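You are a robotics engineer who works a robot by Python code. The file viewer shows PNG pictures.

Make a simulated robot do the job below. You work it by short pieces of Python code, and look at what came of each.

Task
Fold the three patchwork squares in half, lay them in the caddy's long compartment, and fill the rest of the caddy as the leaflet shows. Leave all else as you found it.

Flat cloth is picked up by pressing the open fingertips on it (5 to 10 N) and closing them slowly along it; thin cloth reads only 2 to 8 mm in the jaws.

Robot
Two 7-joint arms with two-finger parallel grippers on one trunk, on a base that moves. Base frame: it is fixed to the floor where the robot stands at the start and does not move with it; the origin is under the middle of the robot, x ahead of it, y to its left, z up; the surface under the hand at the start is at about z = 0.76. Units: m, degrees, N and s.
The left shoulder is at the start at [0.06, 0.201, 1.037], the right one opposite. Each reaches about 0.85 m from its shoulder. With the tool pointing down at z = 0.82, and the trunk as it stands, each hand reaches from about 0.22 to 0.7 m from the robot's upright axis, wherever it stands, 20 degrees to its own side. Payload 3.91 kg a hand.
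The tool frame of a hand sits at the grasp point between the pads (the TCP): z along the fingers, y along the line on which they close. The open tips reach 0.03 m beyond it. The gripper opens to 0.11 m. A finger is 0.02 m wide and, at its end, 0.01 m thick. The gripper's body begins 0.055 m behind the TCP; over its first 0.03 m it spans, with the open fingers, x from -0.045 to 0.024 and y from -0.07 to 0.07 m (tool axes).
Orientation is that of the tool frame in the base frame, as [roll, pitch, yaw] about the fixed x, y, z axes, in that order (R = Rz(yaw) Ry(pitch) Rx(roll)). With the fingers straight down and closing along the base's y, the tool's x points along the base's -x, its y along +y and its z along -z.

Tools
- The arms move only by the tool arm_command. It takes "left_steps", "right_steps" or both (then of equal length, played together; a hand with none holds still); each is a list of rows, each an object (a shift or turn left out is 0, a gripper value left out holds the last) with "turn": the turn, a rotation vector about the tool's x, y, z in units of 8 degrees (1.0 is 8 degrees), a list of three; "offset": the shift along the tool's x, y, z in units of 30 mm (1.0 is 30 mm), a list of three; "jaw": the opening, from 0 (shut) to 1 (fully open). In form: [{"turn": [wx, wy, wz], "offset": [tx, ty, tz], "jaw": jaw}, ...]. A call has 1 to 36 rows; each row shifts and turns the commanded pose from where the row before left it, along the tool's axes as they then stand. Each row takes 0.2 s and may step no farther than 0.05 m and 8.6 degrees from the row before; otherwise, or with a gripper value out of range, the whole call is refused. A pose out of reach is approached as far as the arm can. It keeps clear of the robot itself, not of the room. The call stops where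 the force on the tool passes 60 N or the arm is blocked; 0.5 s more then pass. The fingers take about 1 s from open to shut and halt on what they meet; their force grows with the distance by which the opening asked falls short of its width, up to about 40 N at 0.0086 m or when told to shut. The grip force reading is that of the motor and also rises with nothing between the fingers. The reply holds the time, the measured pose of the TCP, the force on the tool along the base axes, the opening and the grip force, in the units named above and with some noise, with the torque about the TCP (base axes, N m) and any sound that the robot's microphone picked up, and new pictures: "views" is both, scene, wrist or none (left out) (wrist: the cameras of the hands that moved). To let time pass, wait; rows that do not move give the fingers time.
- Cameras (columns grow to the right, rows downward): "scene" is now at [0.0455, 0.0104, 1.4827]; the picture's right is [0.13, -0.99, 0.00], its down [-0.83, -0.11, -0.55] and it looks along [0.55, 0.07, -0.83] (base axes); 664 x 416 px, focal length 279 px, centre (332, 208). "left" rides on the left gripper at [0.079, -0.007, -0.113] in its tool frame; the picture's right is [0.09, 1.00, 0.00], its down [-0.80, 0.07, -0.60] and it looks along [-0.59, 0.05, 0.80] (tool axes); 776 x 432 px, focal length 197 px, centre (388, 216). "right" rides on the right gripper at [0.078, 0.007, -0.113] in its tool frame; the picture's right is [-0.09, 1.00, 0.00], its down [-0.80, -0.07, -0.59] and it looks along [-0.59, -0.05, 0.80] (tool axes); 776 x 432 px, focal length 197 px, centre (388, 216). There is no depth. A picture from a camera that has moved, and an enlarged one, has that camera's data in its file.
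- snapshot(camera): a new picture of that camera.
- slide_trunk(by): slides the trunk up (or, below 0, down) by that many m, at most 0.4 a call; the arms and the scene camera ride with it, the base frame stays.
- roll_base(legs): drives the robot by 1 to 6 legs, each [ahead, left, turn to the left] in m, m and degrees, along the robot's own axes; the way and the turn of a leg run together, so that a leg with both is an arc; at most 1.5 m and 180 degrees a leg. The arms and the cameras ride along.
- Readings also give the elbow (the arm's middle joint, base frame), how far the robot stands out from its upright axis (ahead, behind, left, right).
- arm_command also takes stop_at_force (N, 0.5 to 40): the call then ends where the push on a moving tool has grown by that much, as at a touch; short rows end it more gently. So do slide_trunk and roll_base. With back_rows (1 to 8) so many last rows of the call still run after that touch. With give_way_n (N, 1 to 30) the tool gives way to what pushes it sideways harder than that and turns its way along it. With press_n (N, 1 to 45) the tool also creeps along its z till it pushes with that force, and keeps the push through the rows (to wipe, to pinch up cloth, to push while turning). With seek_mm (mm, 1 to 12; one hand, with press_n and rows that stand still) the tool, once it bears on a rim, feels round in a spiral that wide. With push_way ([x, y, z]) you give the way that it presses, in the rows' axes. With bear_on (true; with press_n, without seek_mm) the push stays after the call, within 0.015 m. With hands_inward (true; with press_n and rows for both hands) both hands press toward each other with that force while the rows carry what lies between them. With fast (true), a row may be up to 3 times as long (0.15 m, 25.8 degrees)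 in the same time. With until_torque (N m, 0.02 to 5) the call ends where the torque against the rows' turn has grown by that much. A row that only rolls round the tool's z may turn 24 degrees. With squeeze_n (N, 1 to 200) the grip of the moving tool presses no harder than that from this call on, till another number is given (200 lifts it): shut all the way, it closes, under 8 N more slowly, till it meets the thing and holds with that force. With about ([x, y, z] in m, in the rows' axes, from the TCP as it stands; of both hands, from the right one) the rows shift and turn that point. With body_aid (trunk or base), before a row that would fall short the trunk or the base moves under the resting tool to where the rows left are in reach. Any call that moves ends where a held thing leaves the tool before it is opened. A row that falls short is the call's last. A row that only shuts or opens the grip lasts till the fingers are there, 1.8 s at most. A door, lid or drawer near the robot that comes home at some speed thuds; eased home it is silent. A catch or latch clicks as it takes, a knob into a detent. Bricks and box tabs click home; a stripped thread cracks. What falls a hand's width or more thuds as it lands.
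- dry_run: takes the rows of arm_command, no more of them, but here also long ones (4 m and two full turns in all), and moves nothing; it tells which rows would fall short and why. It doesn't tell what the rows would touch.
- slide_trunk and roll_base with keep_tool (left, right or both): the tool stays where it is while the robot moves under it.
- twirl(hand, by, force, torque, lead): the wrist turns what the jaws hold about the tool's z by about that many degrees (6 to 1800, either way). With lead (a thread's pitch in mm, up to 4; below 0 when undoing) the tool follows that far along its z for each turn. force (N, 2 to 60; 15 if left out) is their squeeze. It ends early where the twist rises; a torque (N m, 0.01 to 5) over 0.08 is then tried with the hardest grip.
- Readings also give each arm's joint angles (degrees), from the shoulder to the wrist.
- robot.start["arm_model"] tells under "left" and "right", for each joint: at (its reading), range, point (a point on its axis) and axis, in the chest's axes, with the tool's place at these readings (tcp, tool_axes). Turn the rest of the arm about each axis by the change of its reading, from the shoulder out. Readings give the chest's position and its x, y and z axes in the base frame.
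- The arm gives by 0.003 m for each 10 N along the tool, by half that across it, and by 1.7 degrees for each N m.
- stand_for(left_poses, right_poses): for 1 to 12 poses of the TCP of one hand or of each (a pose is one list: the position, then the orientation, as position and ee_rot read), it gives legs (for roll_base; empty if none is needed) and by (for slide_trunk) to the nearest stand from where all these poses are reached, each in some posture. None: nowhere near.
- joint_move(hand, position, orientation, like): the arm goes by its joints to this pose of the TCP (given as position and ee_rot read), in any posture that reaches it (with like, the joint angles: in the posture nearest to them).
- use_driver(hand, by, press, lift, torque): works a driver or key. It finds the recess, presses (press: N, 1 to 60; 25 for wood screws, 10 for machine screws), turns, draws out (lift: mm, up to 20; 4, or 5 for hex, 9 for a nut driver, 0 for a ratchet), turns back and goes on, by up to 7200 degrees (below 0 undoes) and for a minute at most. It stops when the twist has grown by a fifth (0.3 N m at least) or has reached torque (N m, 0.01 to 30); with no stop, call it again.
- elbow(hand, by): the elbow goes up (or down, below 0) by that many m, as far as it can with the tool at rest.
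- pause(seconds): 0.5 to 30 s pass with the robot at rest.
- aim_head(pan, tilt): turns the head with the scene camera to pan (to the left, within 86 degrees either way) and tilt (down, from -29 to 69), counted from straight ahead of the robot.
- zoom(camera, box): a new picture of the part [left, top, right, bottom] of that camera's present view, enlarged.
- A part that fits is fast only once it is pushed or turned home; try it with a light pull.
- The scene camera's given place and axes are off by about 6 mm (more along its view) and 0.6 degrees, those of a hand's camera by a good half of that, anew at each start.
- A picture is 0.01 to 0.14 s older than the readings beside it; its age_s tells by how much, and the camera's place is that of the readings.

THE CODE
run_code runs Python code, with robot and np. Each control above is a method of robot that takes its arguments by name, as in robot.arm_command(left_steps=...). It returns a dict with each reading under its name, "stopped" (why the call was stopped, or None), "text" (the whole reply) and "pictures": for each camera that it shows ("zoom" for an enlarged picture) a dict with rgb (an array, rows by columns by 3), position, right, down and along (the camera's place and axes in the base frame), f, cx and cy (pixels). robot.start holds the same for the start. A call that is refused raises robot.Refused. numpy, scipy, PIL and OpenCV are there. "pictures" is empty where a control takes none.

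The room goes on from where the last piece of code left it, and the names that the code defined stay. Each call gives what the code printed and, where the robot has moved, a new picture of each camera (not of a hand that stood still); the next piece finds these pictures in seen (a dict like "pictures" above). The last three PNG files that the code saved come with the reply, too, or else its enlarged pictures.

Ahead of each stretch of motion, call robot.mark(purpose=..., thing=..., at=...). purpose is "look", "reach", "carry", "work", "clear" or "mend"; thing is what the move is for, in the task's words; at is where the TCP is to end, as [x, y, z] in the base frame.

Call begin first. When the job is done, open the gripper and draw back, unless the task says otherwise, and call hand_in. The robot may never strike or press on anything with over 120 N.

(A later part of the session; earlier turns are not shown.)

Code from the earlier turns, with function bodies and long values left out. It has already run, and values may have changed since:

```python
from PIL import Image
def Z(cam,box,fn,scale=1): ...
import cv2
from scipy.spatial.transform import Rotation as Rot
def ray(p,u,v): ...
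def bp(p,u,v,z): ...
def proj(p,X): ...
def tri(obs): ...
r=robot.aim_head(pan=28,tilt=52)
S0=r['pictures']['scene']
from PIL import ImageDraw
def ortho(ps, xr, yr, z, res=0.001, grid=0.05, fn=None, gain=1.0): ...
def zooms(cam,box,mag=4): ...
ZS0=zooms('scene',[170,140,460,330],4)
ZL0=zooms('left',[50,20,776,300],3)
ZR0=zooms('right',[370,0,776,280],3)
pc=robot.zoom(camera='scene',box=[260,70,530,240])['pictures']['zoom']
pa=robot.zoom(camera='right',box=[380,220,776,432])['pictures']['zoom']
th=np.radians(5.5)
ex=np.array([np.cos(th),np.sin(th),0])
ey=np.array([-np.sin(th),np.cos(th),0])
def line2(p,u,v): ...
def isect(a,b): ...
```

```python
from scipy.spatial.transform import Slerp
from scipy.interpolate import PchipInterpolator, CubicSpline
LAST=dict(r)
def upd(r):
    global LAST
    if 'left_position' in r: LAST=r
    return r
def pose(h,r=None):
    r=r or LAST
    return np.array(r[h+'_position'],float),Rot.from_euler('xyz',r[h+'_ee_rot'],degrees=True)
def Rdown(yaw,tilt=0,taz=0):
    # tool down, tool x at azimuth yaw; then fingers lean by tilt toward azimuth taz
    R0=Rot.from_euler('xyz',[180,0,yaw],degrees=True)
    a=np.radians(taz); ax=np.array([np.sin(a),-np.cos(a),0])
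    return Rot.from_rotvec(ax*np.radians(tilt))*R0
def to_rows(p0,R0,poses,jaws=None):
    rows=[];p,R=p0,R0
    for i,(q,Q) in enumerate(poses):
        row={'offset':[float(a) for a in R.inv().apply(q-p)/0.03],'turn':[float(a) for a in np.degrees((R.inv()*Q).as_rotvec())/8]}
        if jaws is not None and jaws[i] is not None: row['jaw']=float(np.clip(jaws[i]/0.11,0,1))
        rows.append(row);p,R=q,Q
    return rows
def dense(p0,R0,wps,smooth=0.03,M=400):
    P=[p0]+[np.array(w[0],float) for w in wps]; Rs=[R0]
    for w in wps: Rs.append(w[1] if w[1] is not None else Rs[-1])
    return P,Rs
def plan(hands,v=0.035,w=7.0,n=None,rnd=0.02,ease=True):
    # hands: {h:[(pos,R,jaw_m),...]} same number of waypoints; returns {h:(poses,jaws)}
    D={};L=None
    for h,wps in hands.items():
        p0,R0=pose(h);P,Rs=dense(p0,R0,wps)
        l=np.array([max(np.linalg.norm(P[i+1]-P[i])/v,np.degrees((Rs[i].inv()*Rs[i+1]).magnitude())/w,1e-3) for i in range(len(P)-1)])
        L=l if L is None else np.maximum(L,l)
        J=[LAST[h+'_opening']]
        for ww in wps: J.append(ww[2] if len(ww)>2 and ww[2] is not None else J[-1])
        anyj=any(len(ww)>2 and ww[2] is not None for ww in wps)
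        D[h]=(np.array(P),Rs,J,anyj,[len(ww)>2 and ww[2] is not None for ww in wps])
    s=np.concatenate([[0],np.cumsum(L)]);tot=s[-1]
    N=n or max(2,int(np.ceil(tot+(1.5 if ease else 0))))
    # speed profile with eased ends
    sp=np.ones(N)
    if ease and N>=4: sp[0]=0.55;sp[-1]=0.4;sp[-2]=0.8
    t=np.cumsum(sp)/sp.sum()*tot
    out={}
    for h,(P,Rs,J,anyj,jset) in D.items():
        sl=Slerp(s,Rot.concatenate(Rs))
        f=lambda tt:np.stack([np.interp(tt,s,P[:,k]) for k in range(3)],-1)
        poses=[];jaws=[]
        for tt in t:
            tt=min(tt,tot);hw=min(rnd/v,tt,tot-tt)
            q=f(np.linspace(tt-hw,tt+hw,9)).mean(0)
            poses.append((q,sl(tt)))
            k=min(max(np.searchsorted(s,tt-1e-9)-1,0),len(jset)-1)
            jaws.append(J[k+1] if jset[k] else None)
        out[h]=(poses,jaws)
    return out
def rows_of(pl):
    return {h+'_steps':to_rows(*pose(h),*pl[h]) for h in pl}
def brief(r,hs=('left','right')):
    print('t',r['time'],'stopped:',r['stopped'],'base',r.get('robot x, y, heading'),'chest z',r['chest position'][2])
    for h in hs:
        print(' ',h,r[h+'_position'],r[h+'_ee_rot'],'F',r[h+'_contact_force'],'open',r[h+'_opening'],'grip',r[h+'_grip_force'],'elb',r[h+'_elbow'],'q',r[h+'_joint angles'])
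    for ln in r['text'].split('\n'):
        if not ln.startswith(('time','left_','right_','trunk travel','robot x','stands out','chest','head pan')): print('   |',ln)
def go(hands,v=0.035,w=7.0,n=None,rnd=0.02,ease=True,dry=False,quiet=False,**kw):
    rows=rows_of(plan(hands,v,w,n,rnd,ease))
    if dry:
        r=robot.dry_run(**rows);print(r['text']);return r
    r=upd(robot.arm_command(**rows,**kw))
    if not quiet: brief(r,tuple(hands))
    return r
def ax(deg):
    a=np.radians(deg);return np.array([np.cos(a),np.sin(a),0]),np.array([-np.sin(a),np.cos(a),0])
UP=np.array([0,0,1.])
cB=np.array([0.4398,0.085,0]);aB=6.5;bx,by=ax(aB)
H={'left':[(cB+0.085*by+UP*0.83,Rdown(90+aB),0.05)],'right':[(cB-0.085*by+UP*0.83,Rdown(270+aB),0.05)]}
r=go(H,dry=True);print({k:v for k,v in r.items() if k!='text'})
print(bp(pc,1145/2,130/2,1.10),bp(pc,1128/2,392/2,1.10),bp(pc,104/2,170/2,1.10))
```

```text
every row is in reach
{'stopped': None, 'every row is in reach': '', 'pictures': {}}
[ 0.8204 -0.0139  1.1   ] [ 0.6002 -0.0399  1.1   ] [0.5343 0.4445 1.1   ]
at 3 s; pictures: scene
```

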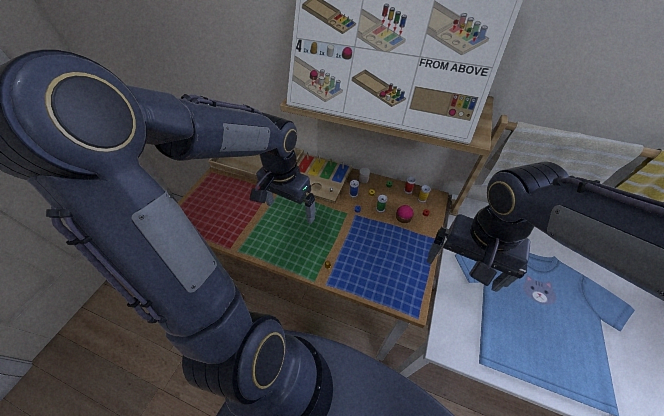

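```python
robot.mark(purpose='reach',thing='blue patchwork square',at=list(cB+0.085*by+UP*0.83))
r=go(H,views='both')
PB=r['pictures']
ZL1=zooms('left',[100,0,676,260],3); ZR1=zooms('right',[100,0,676,260],3)
ortho(ZL1,(0.27,0.62),(-0.1,0.28),0.76,0.0005,fn='a.png',gain=1.3)
ortho(ZR1,(0.27,0.62),(-0.1,0.28),0.76,0.0005,fn='b.png',gain=1.3)
```

```text
t 7.0 stopped: None base [-0.0014, 0.0022, 0.2] chest z 1.037
  left [0.429, 0.1689, 0.831] [-179.9, -0.2, 96.8] F [-0.1, 0.0, -0.2] open 0.05 grip 0.1 elb [0.277, 0.302, 1.276] q [3.4, 40.1, 10.5, 111.0, -44.5, 40.2, -41.2]
  right [0.4483, 0.0005, 0.8319] [180.0, 0.0, -83.6] F [0.3, 0.4, 0.5] open 0.0506 grip 0.0 elb [0.327, -0.201, 1.245] q [-15.1, 54.8, 15.4, 95.9, -43.0, 48.5, -37.0]
   | left joints allow a turn about the tool's z of: [150.0, -300.0]
   | right joints allow a turn about the tool's z of: [290.0, -150.0]
at 7 s; pictures: scene, right, left, a.png, b.png
```

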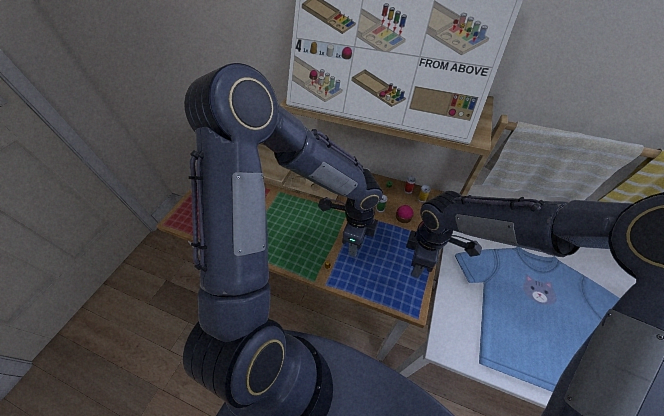

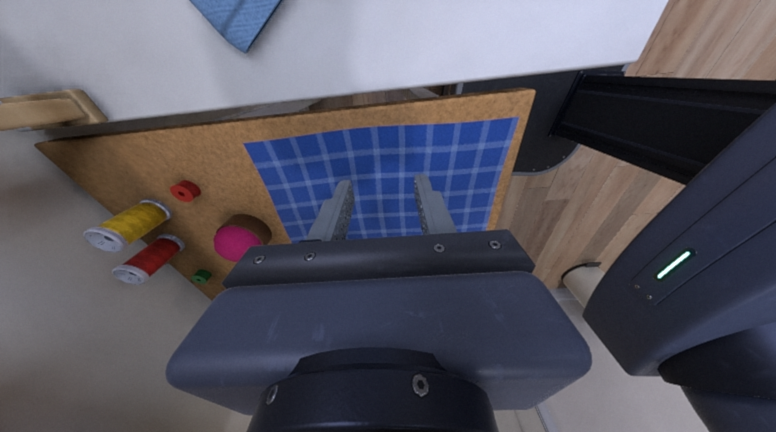

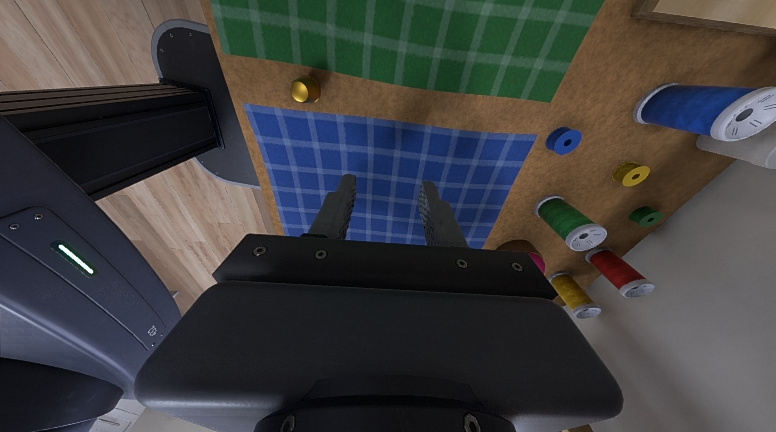

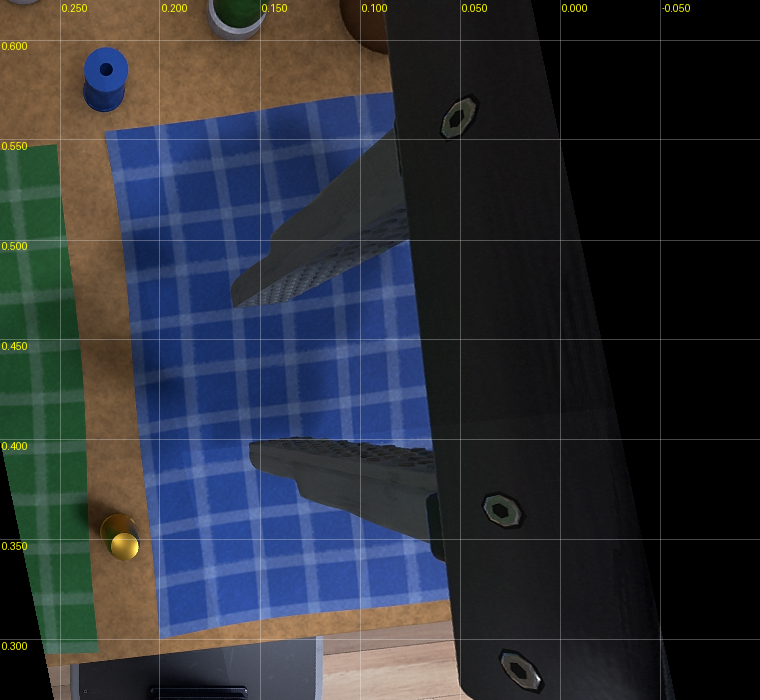

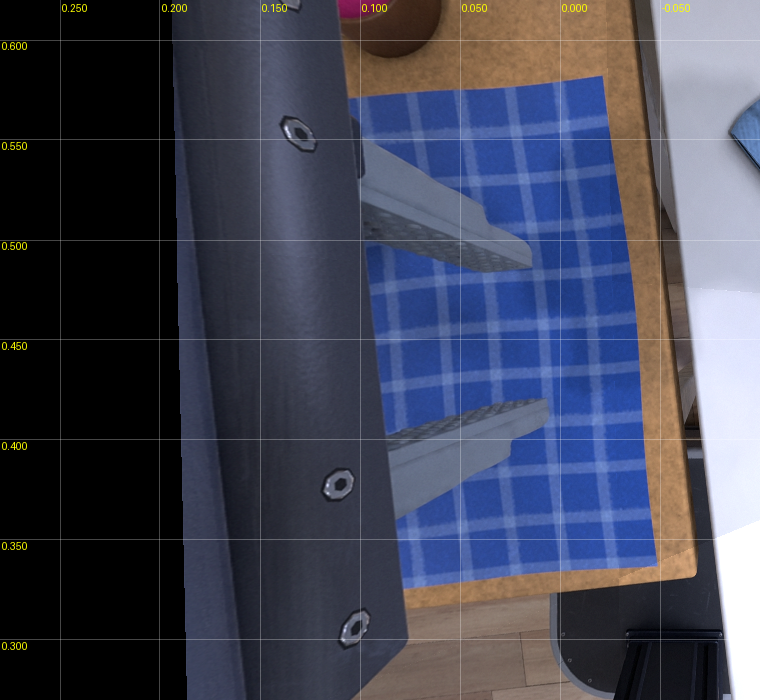

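```python
ARCH=[('scene',ZS0),('left',ZL0),('right',ZR0),('left',ZL1),('right',ZR1)]
cB=np.array([0.4442,0.0865,0])
robot.mark(purpose='reach',thing='blue patchwork square',at=list(cB+0.085*by+UP*0.792))
H={'left':[(cB+0.085*by+UP*0.797,Rdown(90+aB))],'right':[(cB-0.085*by+UP*0.797,Rdown(270+aB))]}
r=go(H,v=0.015)
r=upd(robot.arm_command(left_steps=[{}]*4,right_steps=[{}]*4,press_n=7));brief(r)
```

```text
t 8.2 stopped: None base [-0.0014, 0.0022, 0.2] chest z 1.037
  left [0.4352, 0.1713, 0.7966] [180.0, 0.4, 96.3] F [-0.1, 0.0, 0.1] open 0.05 grip 0.0 elb [0.299, 0.298, 1.255] q [3.9, 45.2, 8.0, 109.6, -47.5, 35.7, -40.3]
  right [0.454, 0.0024, 0.7963] [180.0, -0.1, -83.7] F [0.0, 0.4, 0.3] open 0.0506 grip 0.1 elb [0.342, -0.189, 1.223] q [-15.0, 59.7, 13.3, 94.2, -45.1, 44.9, -36.2]
   | left joints allow a turn about the tool's z of: [150.0, -300.0]
   | right joints allow a turn about the tool's z of: [280.0, -150.0]
t 9.2 stopped: None base [-0.0014, 0.0022, 0.2] chest z 1.0374
  left [0.4349, 0.1711, 0.7912] [179.9, 0.3, 96.3] F [0.0, 1.1, 7.0] open 0.05 grip 0.1 elb [0.303, 0.297, 1.252] q [3.7, 46.2, 7.5, 109.4, -48.1, 34.9, -39.8]
  right [0.4537, 0.0022, 0.7912] [180.0, -0.1, -83.7] F [-0.7, -0.6, 9.6] open 0.0506 grip 0.0 elb [0.344, -0.187, 1.221] q [-15.0, 60.4, 12.9, 94.1, -45.4, 44.2, -35.9]
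   | left joints allow a turn about the tool's z of: [150.0, -300.0]
   | right joints allow a turn about the tool's z of: [280.0, -150.0]
at 9 s; pictures: scene, right, left
```

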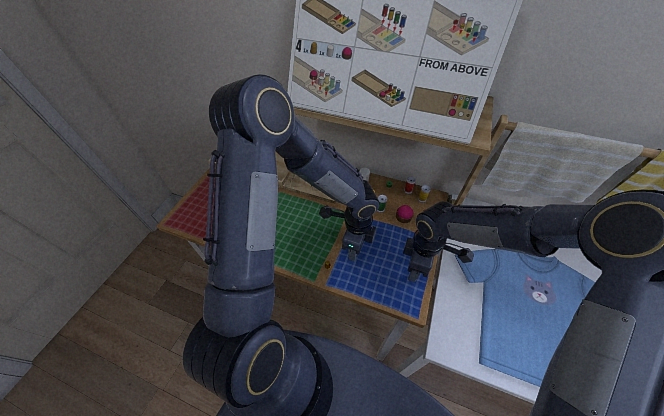

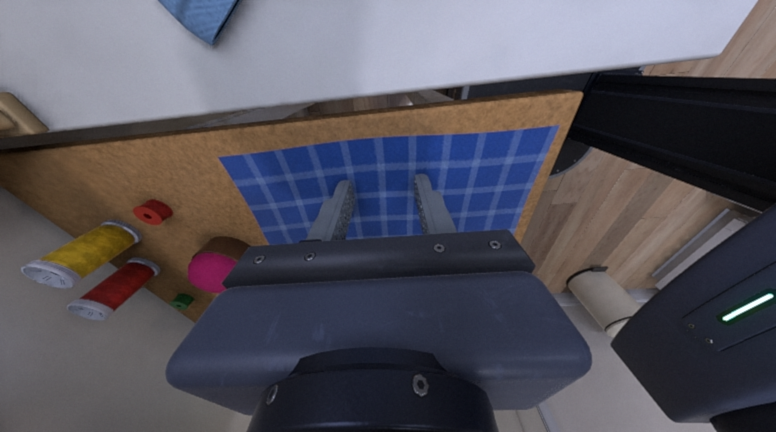

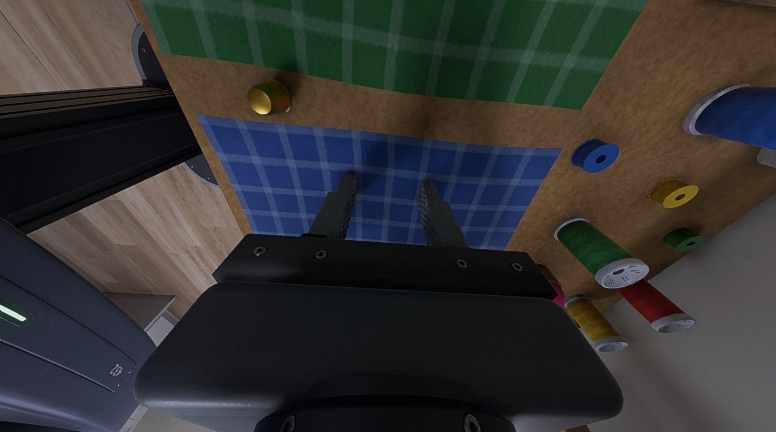

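```python
ZL2=zooms('left',[100,0,776,260],3); ZR2=zooms('right',[0,0,676,320],3)
ARCH+=[('left',ZL2),('right',ZR2)]
a=ortho(ZL2,(0.27,0.62),(0.05,0.28),0.761,0.0005,gain=1.3);b=ortho(ZR2,(0.27,0.62),(-0.1,0.12),0.761,0.0005,gain=1.3)
def hcat(ims,fn):
    W=sum(i.width for i in ims);Hh=max(i.height for i in ims);o=Image.new('RGB',(W,Hh));x=0
    for i in ims:o.paste(i,(x,0));x+=i.width
    o.save(fn)
hcat([a,b],'a.png')
robot.mark(purpose='work',thing='blue patchwork square',at=list(cB+0.085*by+UP*0.791))
def pinch(op=0.05,n=10,N=7):
    rows=[{'jaw':float(op/0.11*(1-(i+1)/n))} for i in range(n)]+[{}]*2
    r=upd(robot.arm_command(left_steps=rows,right_steps=rows,press_n=N));brief(r);return r
r=pinch()
```

```text
t 18.6 stopped: None base [-0.0014, 0.0022, 0.2] chest z 1.037
  left [0.437, 0.1706, 0.7912] [179.6, 0.3, 96.0] F [0.9, 0.2, 10.1] open 0.002 grip 21.1 elb [0.303, 0.296, 1.252] q [3.6, 46.1, 7.4, 109.3, -48.3, 34.7, -39.9]
  right [0.4554, 0.0027, 0.7913] [-179.6, 0.2, -83.5] F [3.1, 2.0, 4.9] open 0.0049 grip 4.1 elb [0.343, -0.187, 1.221] q [-15.0, 60.3, 12.9, 94.1, -45.6, 43.8, -36.1]
   | left joints allow a turn about the tool's z of: [150.0, -300.0]
   | right joints allow a turn about the tool's z of: [280.0, -150.0]
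at 19 s; pictures: scene, right, left, a.png
```

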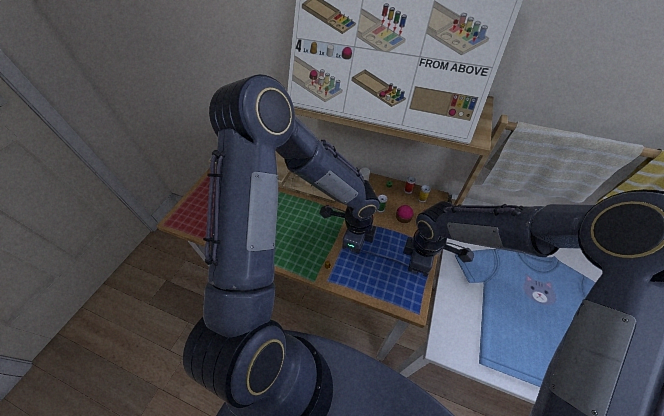

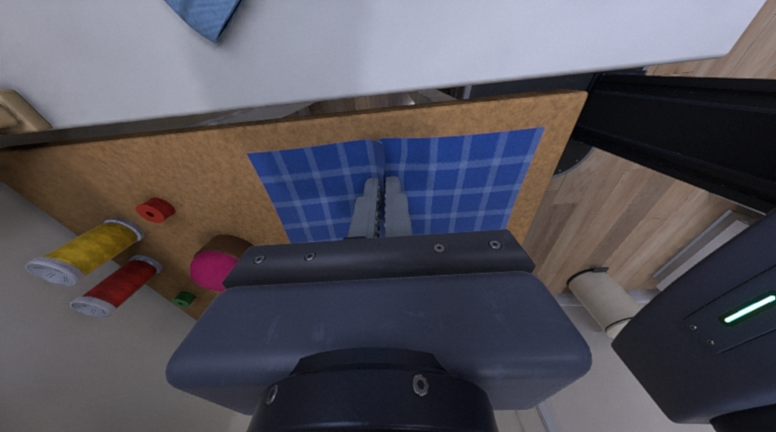

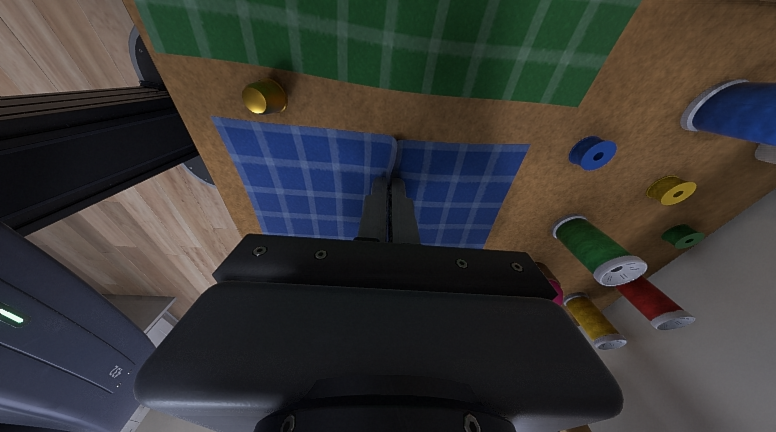

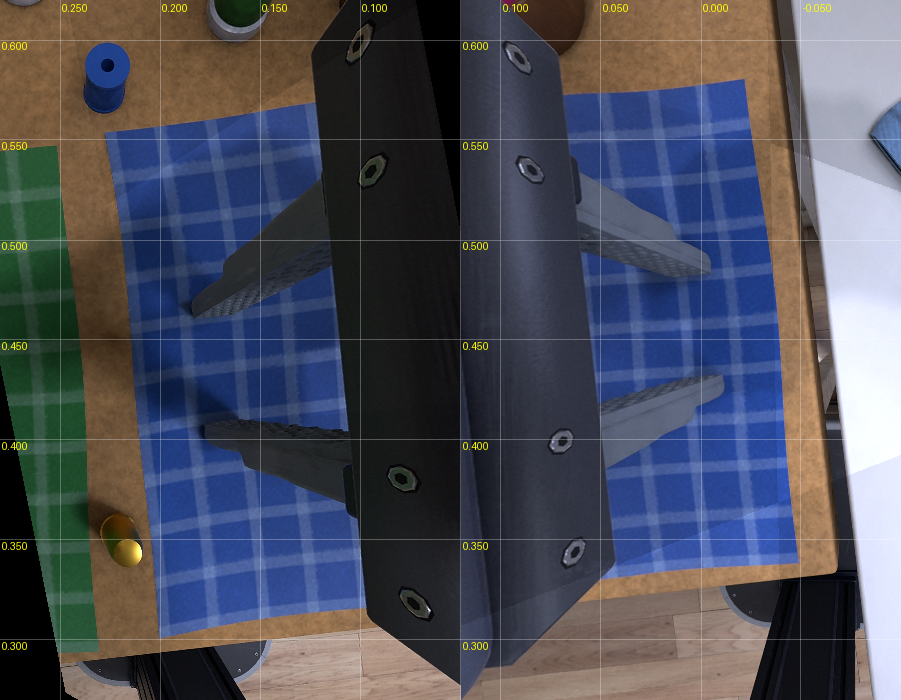

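```python
zl=zooms('left',[180,80,560,260],4); zr=zooms('right',[220,100,580,260],4)
a=ortho(zl,(0.27,0.62),(0.05,0.28),0.761,0.0005,gain=1.3);b=ortho(zr,(0.27,0.62),(-0.1,0.12),0.761,0.0005,gain=1.3)
hcat([a,b],'a.png')
Z('scene',[320,205,450,325],'b.png',1.5)
Z('right',[320,120,450,230],'c.png',1)
print(robot.snapshot(camera='right')['text'])
```

```text
taken
at 19 s; pictures: a.png, b.png, c.png
```

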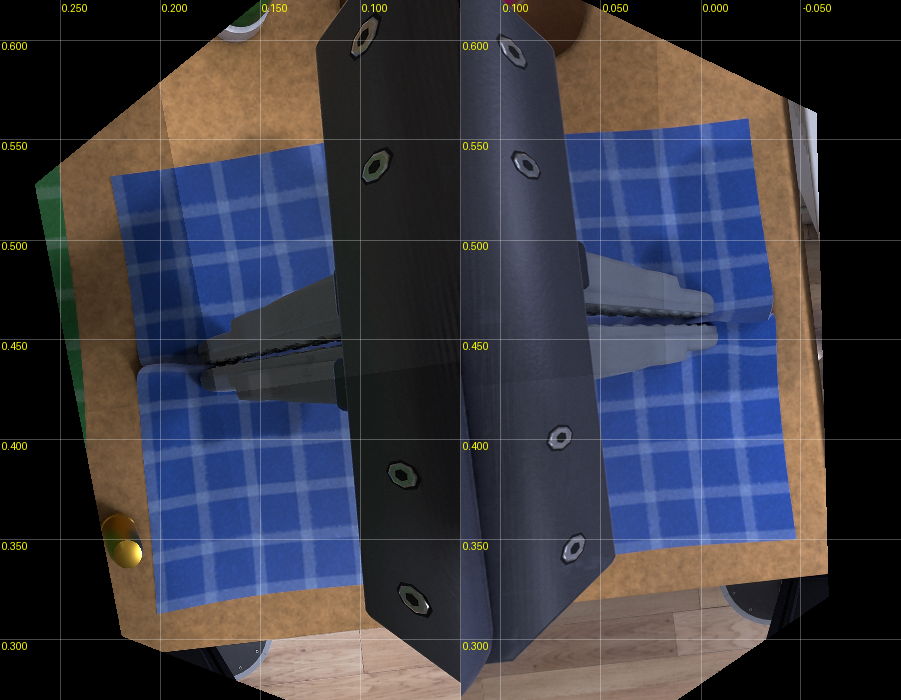

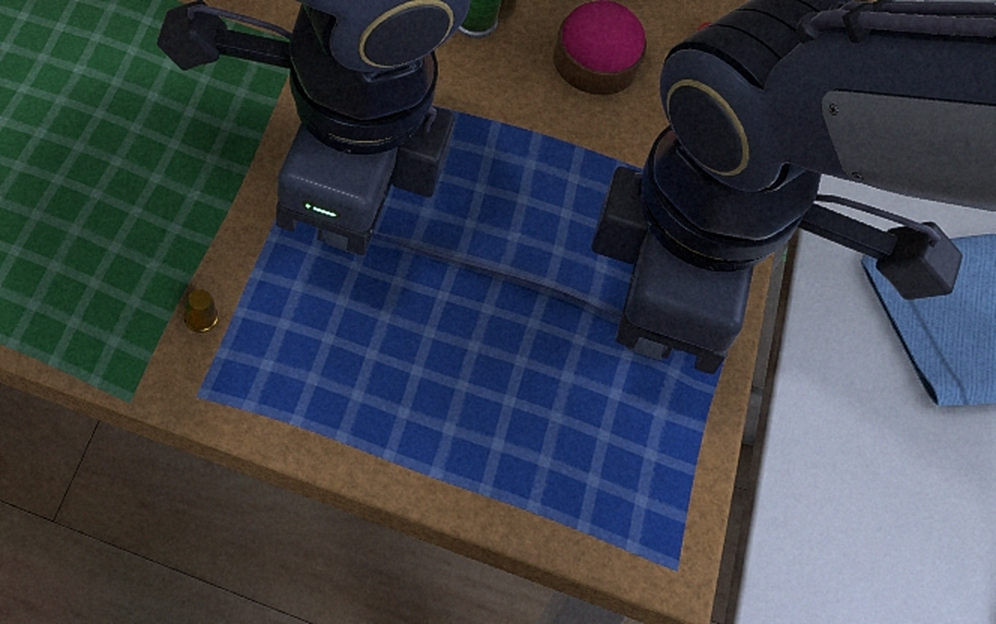

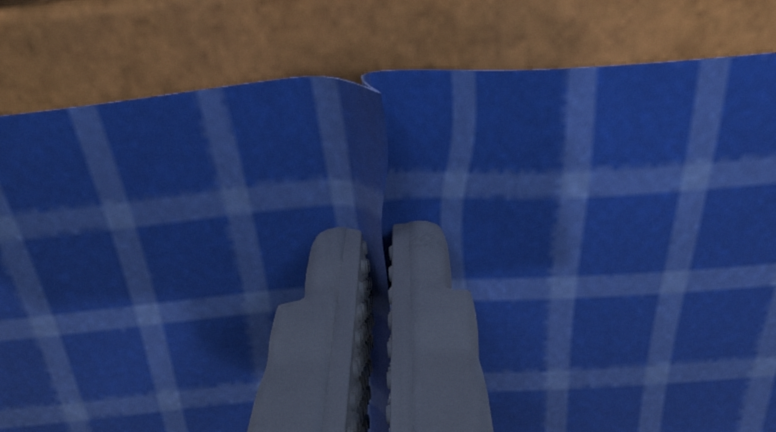

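```python
pl,Rl=pose('left');pr,Rr=pose('right')
robot.mark(purpose='work',thing='blue patchwork square',at=[pl[0],pl[1],0.955])
H={'left':[(np.array([pl[0],pl[1],0.955]),Rdown(90+aB))],'right':[(np.array([pr[0],pr[1],0.955]),Rdown(270+aB))]}
r=go(H,v=0.02)
Z('scene',[300,180,480,330],'a.png',1.5)
Z('left',[250,80,520,260],'b.png',1)
Z('right',[250,80,520,260],'c.png',1)
```

```text
t 21.0 stopped: None base [-0.0014, 0.0022, 0.2] chest z 1.037
  left [0.4355, 0.1701, 0.9523] [-179.8, 0.0, 96.6] F [0.0, -0.1, -0.1] open 0.002 grip 20.6 elb [0.209, 0.313, 1.319] q [3.3, 26.1, 18.0, 105.4, -32.3, 59.1, -50.8]
  right [0.4545, 0.0025, 0.9524] [179.6, -0.2, -83.4] F [0.0, 0.2, 0.0] open 0.0016 grip 40.3 elb [0.283, -0.223, 1.29] q [-16.5, 43.5, 21.0, 90.1, -34.4, 65.4, -43.6]
   | left joints allow a turn about the tool's z of: [140.0, -300.0]
   | right joints allow a turn about the tool's z of: [280.0, -140.0]
at 22 s; pictures: scene, right, left, a.png, b.png, c.png
```

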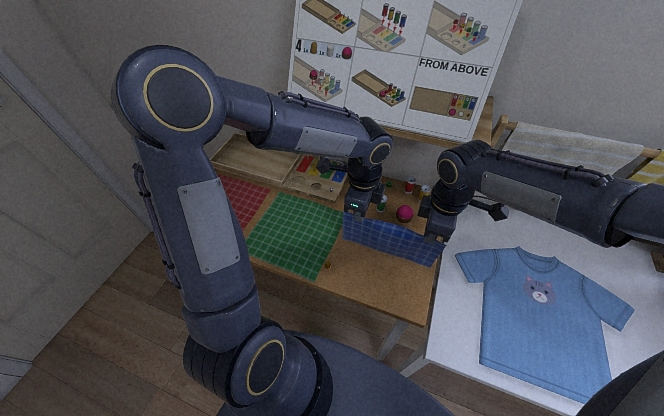

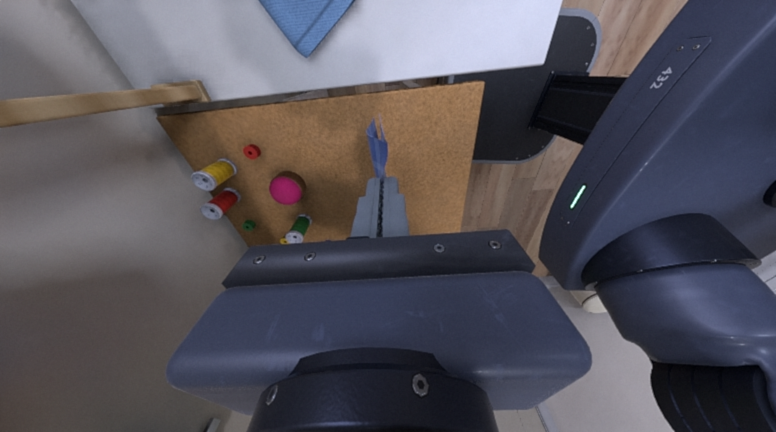

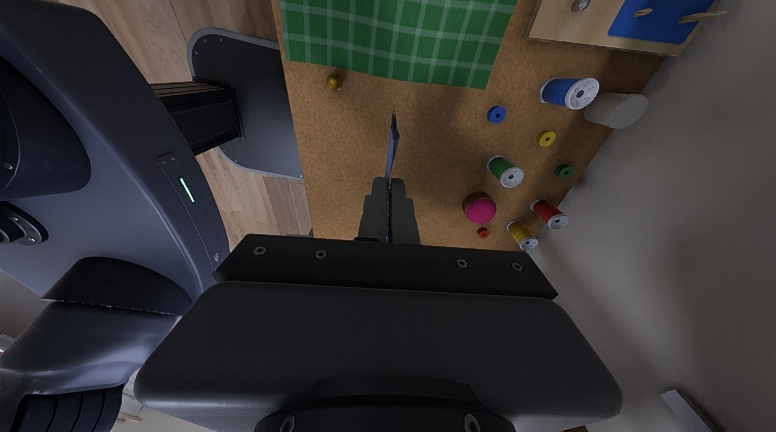

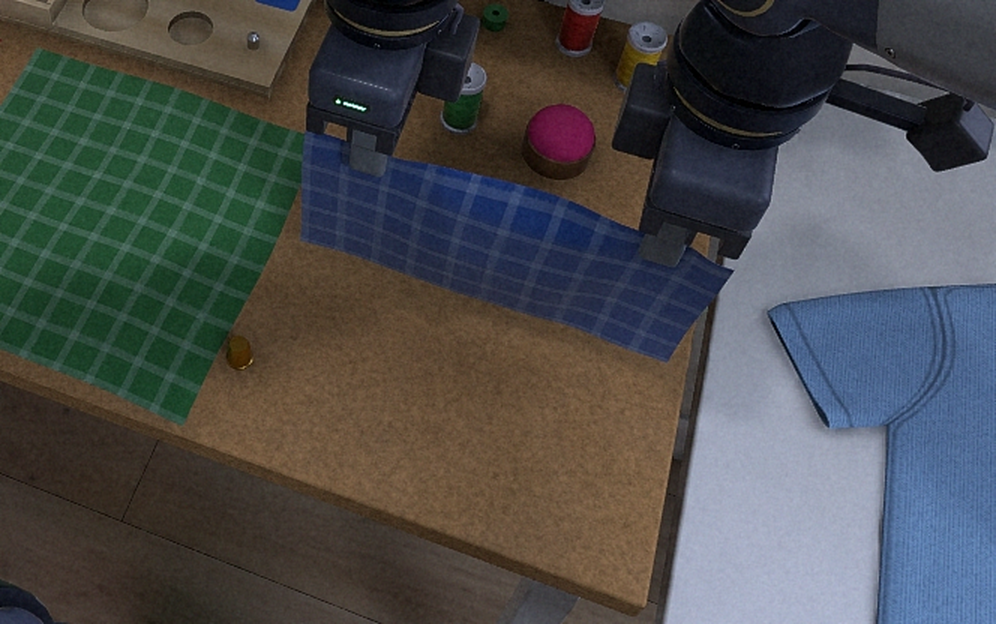

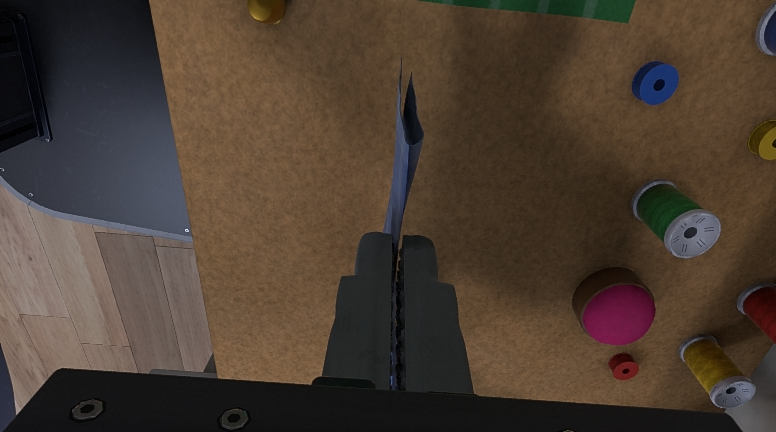

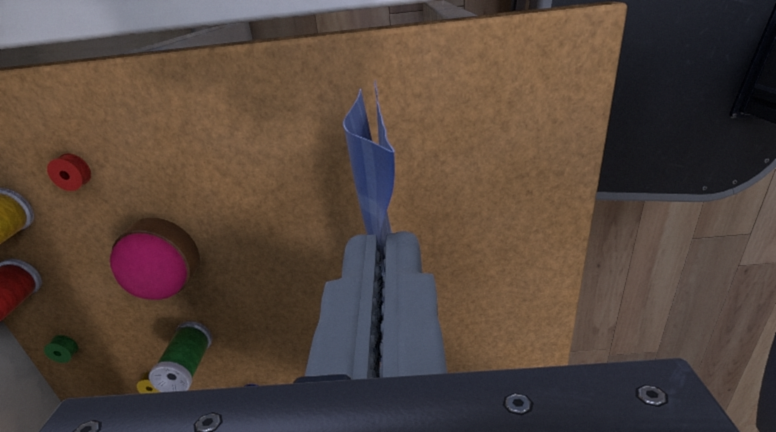

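```python
ZL3=zooms('left',[260,0,740,260],4); ZR3=zooms('right',[140,60,500,260],4); ZS1=zooms('scene',[190,90,500,330],4)
ARCH+=[('left',ZL3),('right',ZR3),('scene',ZS1)]
robot.mark(purpose='carry',thing='blue patchwork square',at=[pl[0]-0.072,pl[1]+0.55,0.955])
r=upd(robot.roll_base(legs=[[-0.07,0.55,0]]));brief(r)
```

```text
t 25.1 stopped: None base [-0.0738, 0.5527, 0.4] chest z 1.037
  left [0.3627, 0.7219, 0.9517] [-179.7, -0.1, 96.9] F [0.0, 0.1, -0.4] open 0.002 grip 20.6 elb [0.135, 0.865, 1.319] q [3.3, 26.2, 17.9, 105.4, -32.4, 59.0, -50.8]
  right [0.3828, 0.554, 0.9518] [179.6, -0.1, -83.2] F [0.3, 0.3, -0.2] open 0.0016 grip 40.2 elb [0.212, 0.328, 1.29] q [-16.5, 43.6, 21.0, 90.1, -34.4, 65.2, -43.6]
at 25 s; pictures: scene, right, left, 100_zoom.png, 101_zoom.png, 102_zoom.png
```

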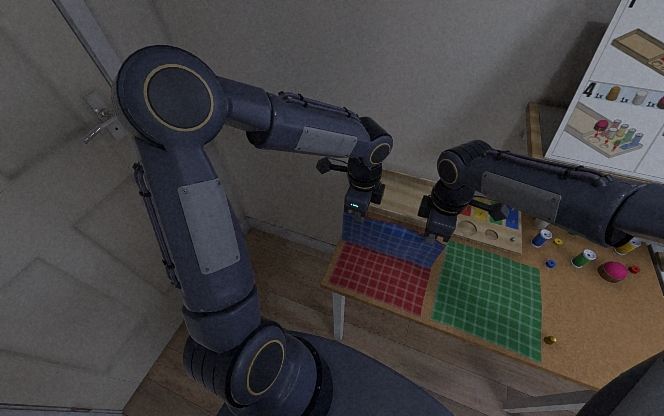

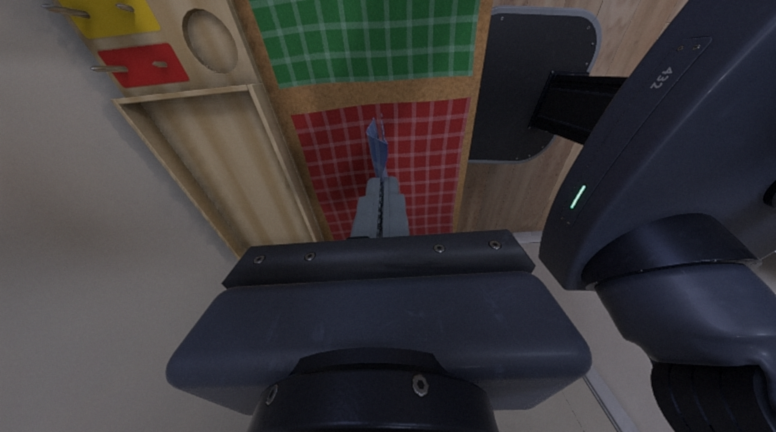

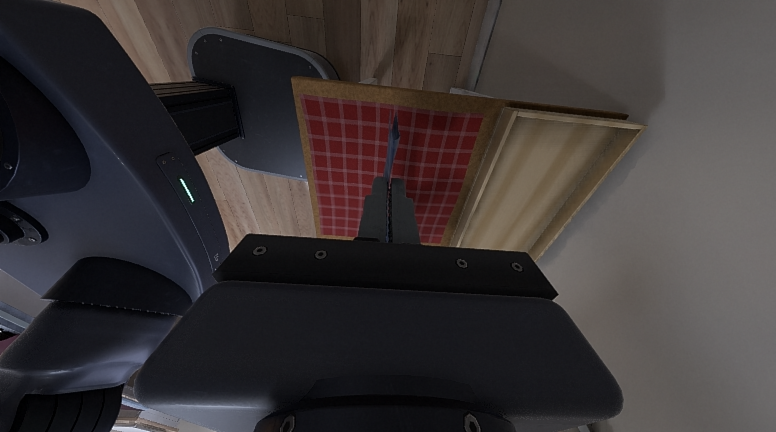

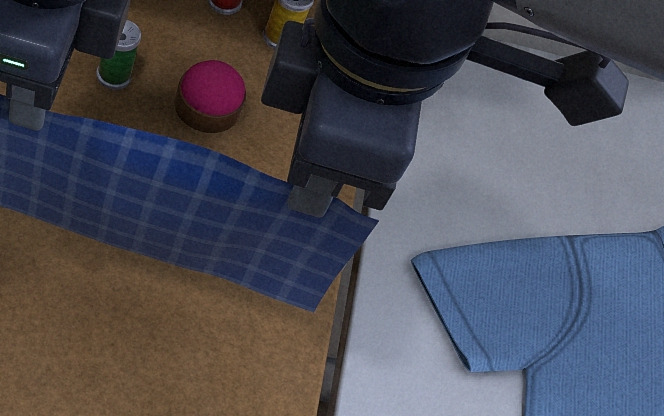

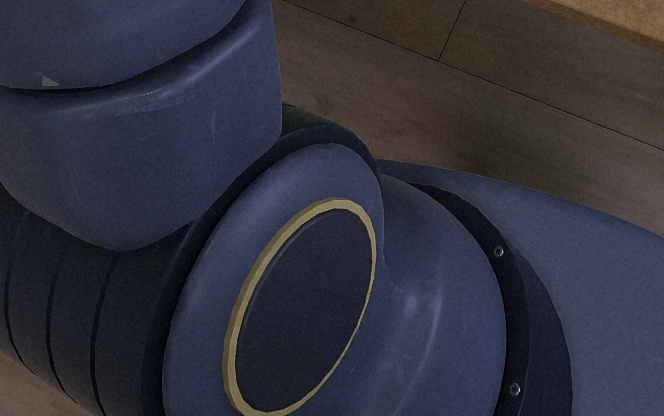

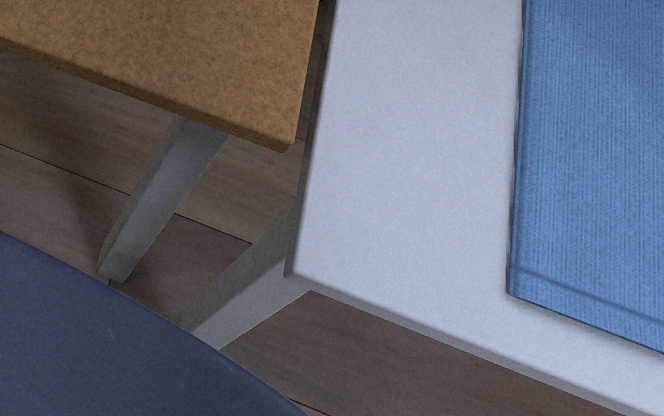

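```python
ZL4=zooms('left',[270,60,680,260],4); ZR4=zooms('right',[20,0,500,260],4); ZS2=zooms('scene',[320,90,664,380],4)
ARCH+=[('left',ZL4),('right',ZR4),('scene',ZS2)]
a=ortho(ZL4,(0.22,0.78),(0.5,0.86),0.79,0.0006,gain=1.3);b=ortho(ZR4,(0.22,0.78),(0.38,0.75),0.79,0.0006,gain=1.3)
hcat([a,b],'a.png')
ps2=Z('scene',[500,80,630,180],'b.png',1.5)
ortho(ZS2,(0.22,0.85),(-0.1,0.85),0.76,0.0008,gain=1.4,fn='c.png')
```

```text
at 25 s; pictures: a.png, b.png, c.png
```

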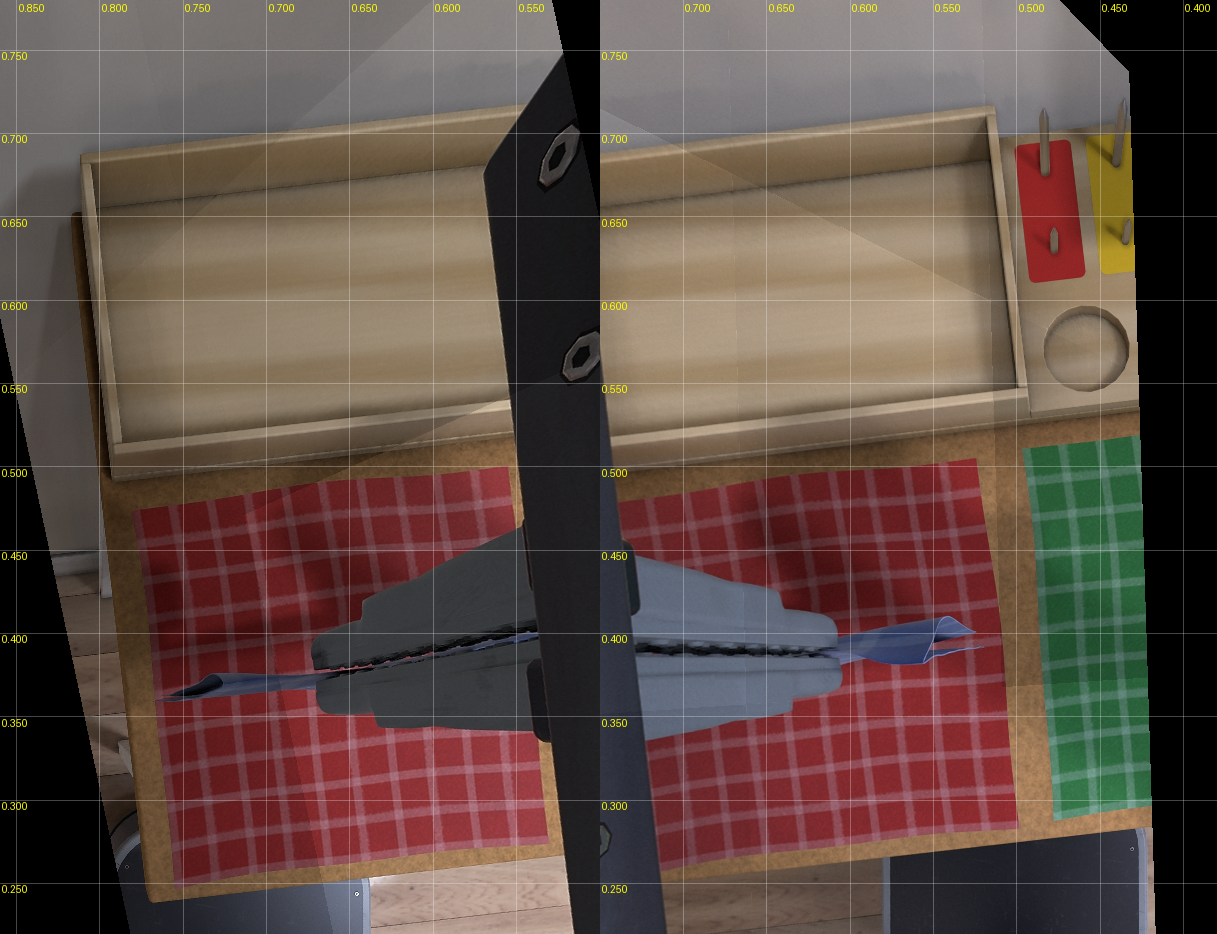

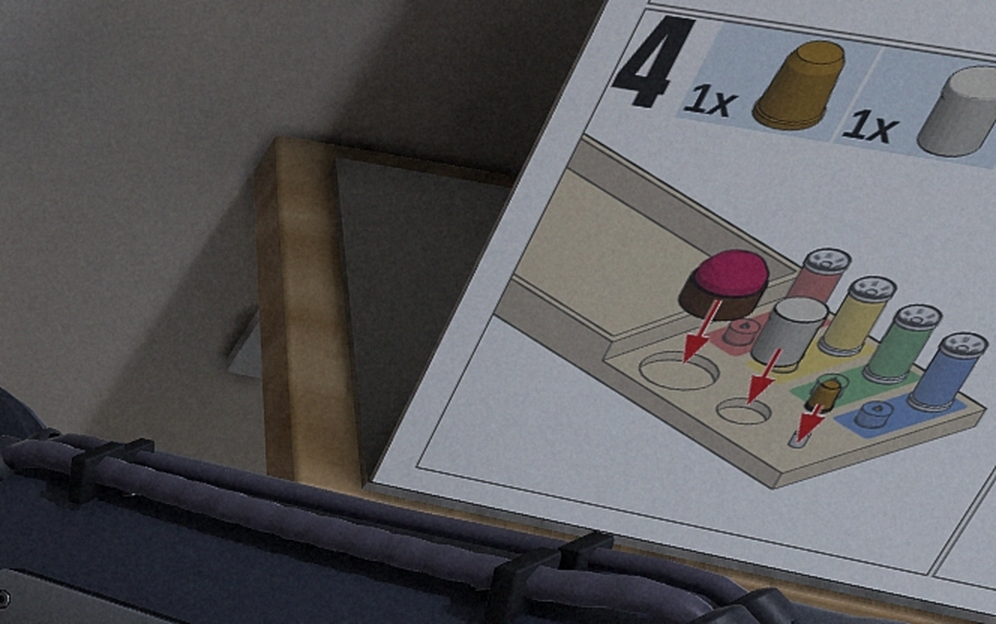

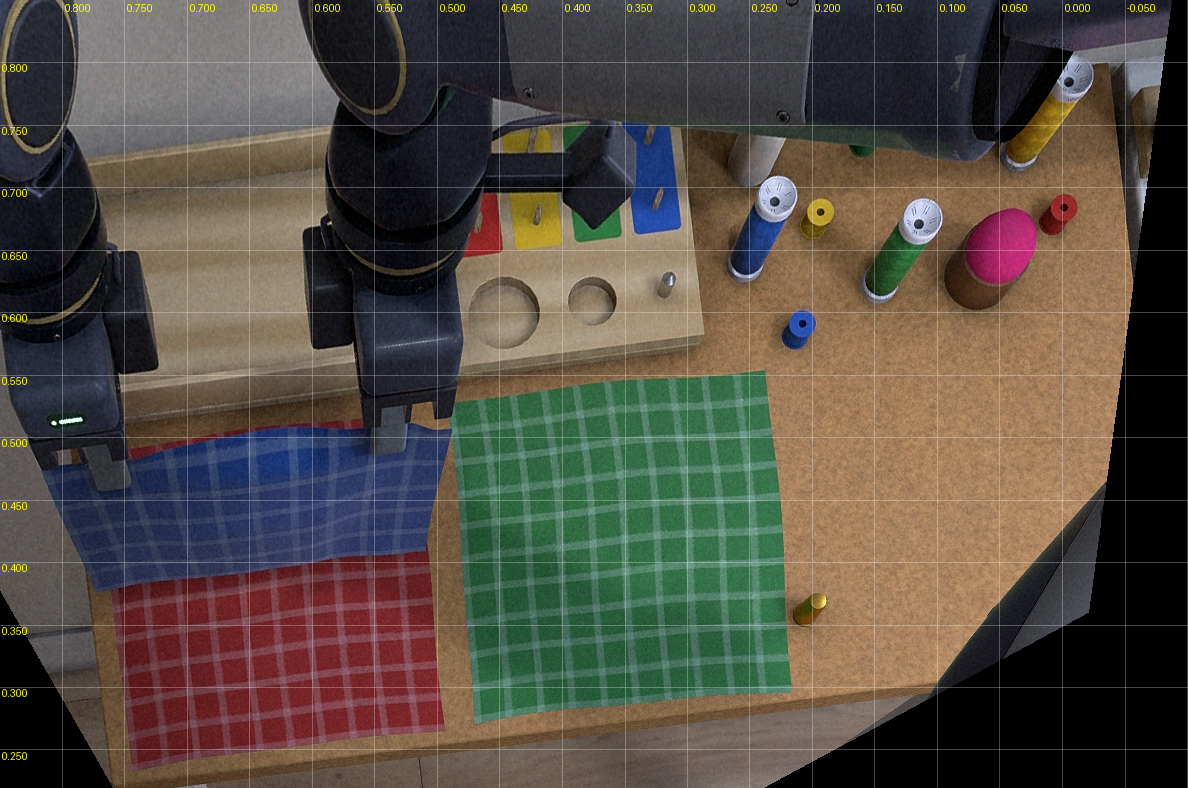

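```python
X,e=tri([(ps2,370/1.5,483/1.5),(pc,137/2,168/2)]);print('leaflet BL',X,e)
print('shelf rear-left',bp(ps2,277/1.5,138/1.5,X[2]-0.003),'edge',bp(ps2,297/1.5,480/1.5,X[2]-0.003), 'front-left',bp(pc,104/2,170/2,X[2]-0.003), 'front right',bp(pc,1128/2,392/2,X[2]-0.003))
cC=np.array([0.6135,0.6525,0]);aC=6.2;cx_,cy_=ax(aC)
def both(c,a,z,tilt=0,jaw=None,half=0.085,tip=True):
    ux,uy=ax(a);out={}
    for h,s,yaw in (('left',1,90+a),('right',-1,270+a)):
        R=Rdown(yaw,tilt,a);p=np.array([c[0],c[1],z])+s*half*uy
        if tip:p=p-R.apply([0,0,0.03])
        out[h]=(p,R,jaw)
    return out
def seq(lst): return {h:[b[h] for b in lst] for h in ('left','right')}
pl,_=pose('left');pr,_=pose('right');print((pl+pr)/2-cC,((pl+pr)/2-cC)@cx_,((pl+pr)/2-cC)@cy_,np.linalg.norm(pl-pr))
W1=[both(cC-0.12*cx_,aC,0.925,25,half=0.0845),both(cC+0.03*cx_,aC,0.918,45,half=0.0845),both(cC+0.068*cx_,aC,0.897,45,half=0.0845)]
for w_ in W1:
    p,R,_=w_['right'];print(p,'cam',p+R.apply([0.078,0.007,-0.113]),'wrist',p+R.apply([0,0,-0.205]))
r=go(seq(W1),dry=True)
```

```text
leaflet BL [0.5298 0.4188 1.1147] [0.0031, 0.0031]
shelf rear-left [0.74   0.4609 1.1117] edge [0.5305 0.4371 1.1117] front-left [0.5195 0.4323 1.1117] front right [ 0.5833 -0.0376  1.1117]
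[-0.2408 -0.0145  0.9517] -0.2409132352018576 0.01153594836042786 0.1690988764007614
[0.4907 0.5542 0.9522] cam [0.4454 0.4708 1.0516] wrist [0.4046 0.5448 1.138 ]
[0.6314 0.5694 0.9392] cam [0.5554 0.4827 1.0142] wrist [0.4873 0.5538 1.0842]
[0.6691 0.5735 0.9182] cam [0.5932 0.4868 0.9932] wrist [0.525  0.5579 1.0632]
every row is in reach
at 25 s; pictures: scene
```

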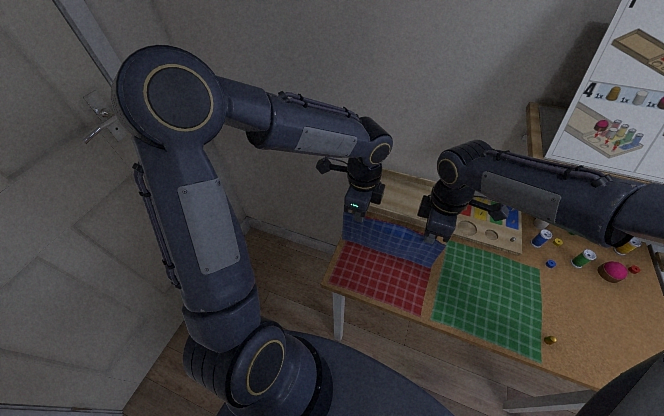

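```python
hf=0.0845
W1=[both(cC-0.12*cx_,aC,0.927,25,half=hf),both(cC+0.02*cx_,aC,0.918,45,half=hf),both(cC+0.06*cx_,aC,0.897,45,half=hf)]
robot.mark(purpose='carry',thing='blue patchwork square',at=list(W1[-1]['left'][0]))
r=go(seq(W1),v=0.025,w=5)
Z('scene',[340,130,520,260],'a.png',1.5)
Z('left',[220,40,560,260],'b.png',1)
Z('right',[220,40,560,260],'c.png',1)
```

```text
t 28.8 stopped: None base [-0.0739, 0.5529, 0.4] chest z 1.037
  left [0.6425, 0.7415, 0.9188] [134.8, 0.1, 96.0] F [0.3, 0.1, -0.2] open 0.002 grip 20.9 elb [0.25, 0.799, 1.244] q [-6.1, 51.6, -3.4, 76.9, -75.1, 19.7, -21.5]
  right [0.6609, 0.5731, 0.9189] [-134.9, 0.0, -83.8] F [-0.1, -0.1, 0.2] open 0.0016 grip 39.8 elb [0.279, 0.402, 1.202] q [-19.7, 66.1, 2.7, 59.3, -65.9, 28.9, -31.5]
   | left joints allow a turn about the tool's z of: [150.0, -300.0]
   | right joints allow a turn about the tool's z of: [280.0, -140.0]
at 30 s; pictures: scene, right, left, a.png, b.png, c.png
```

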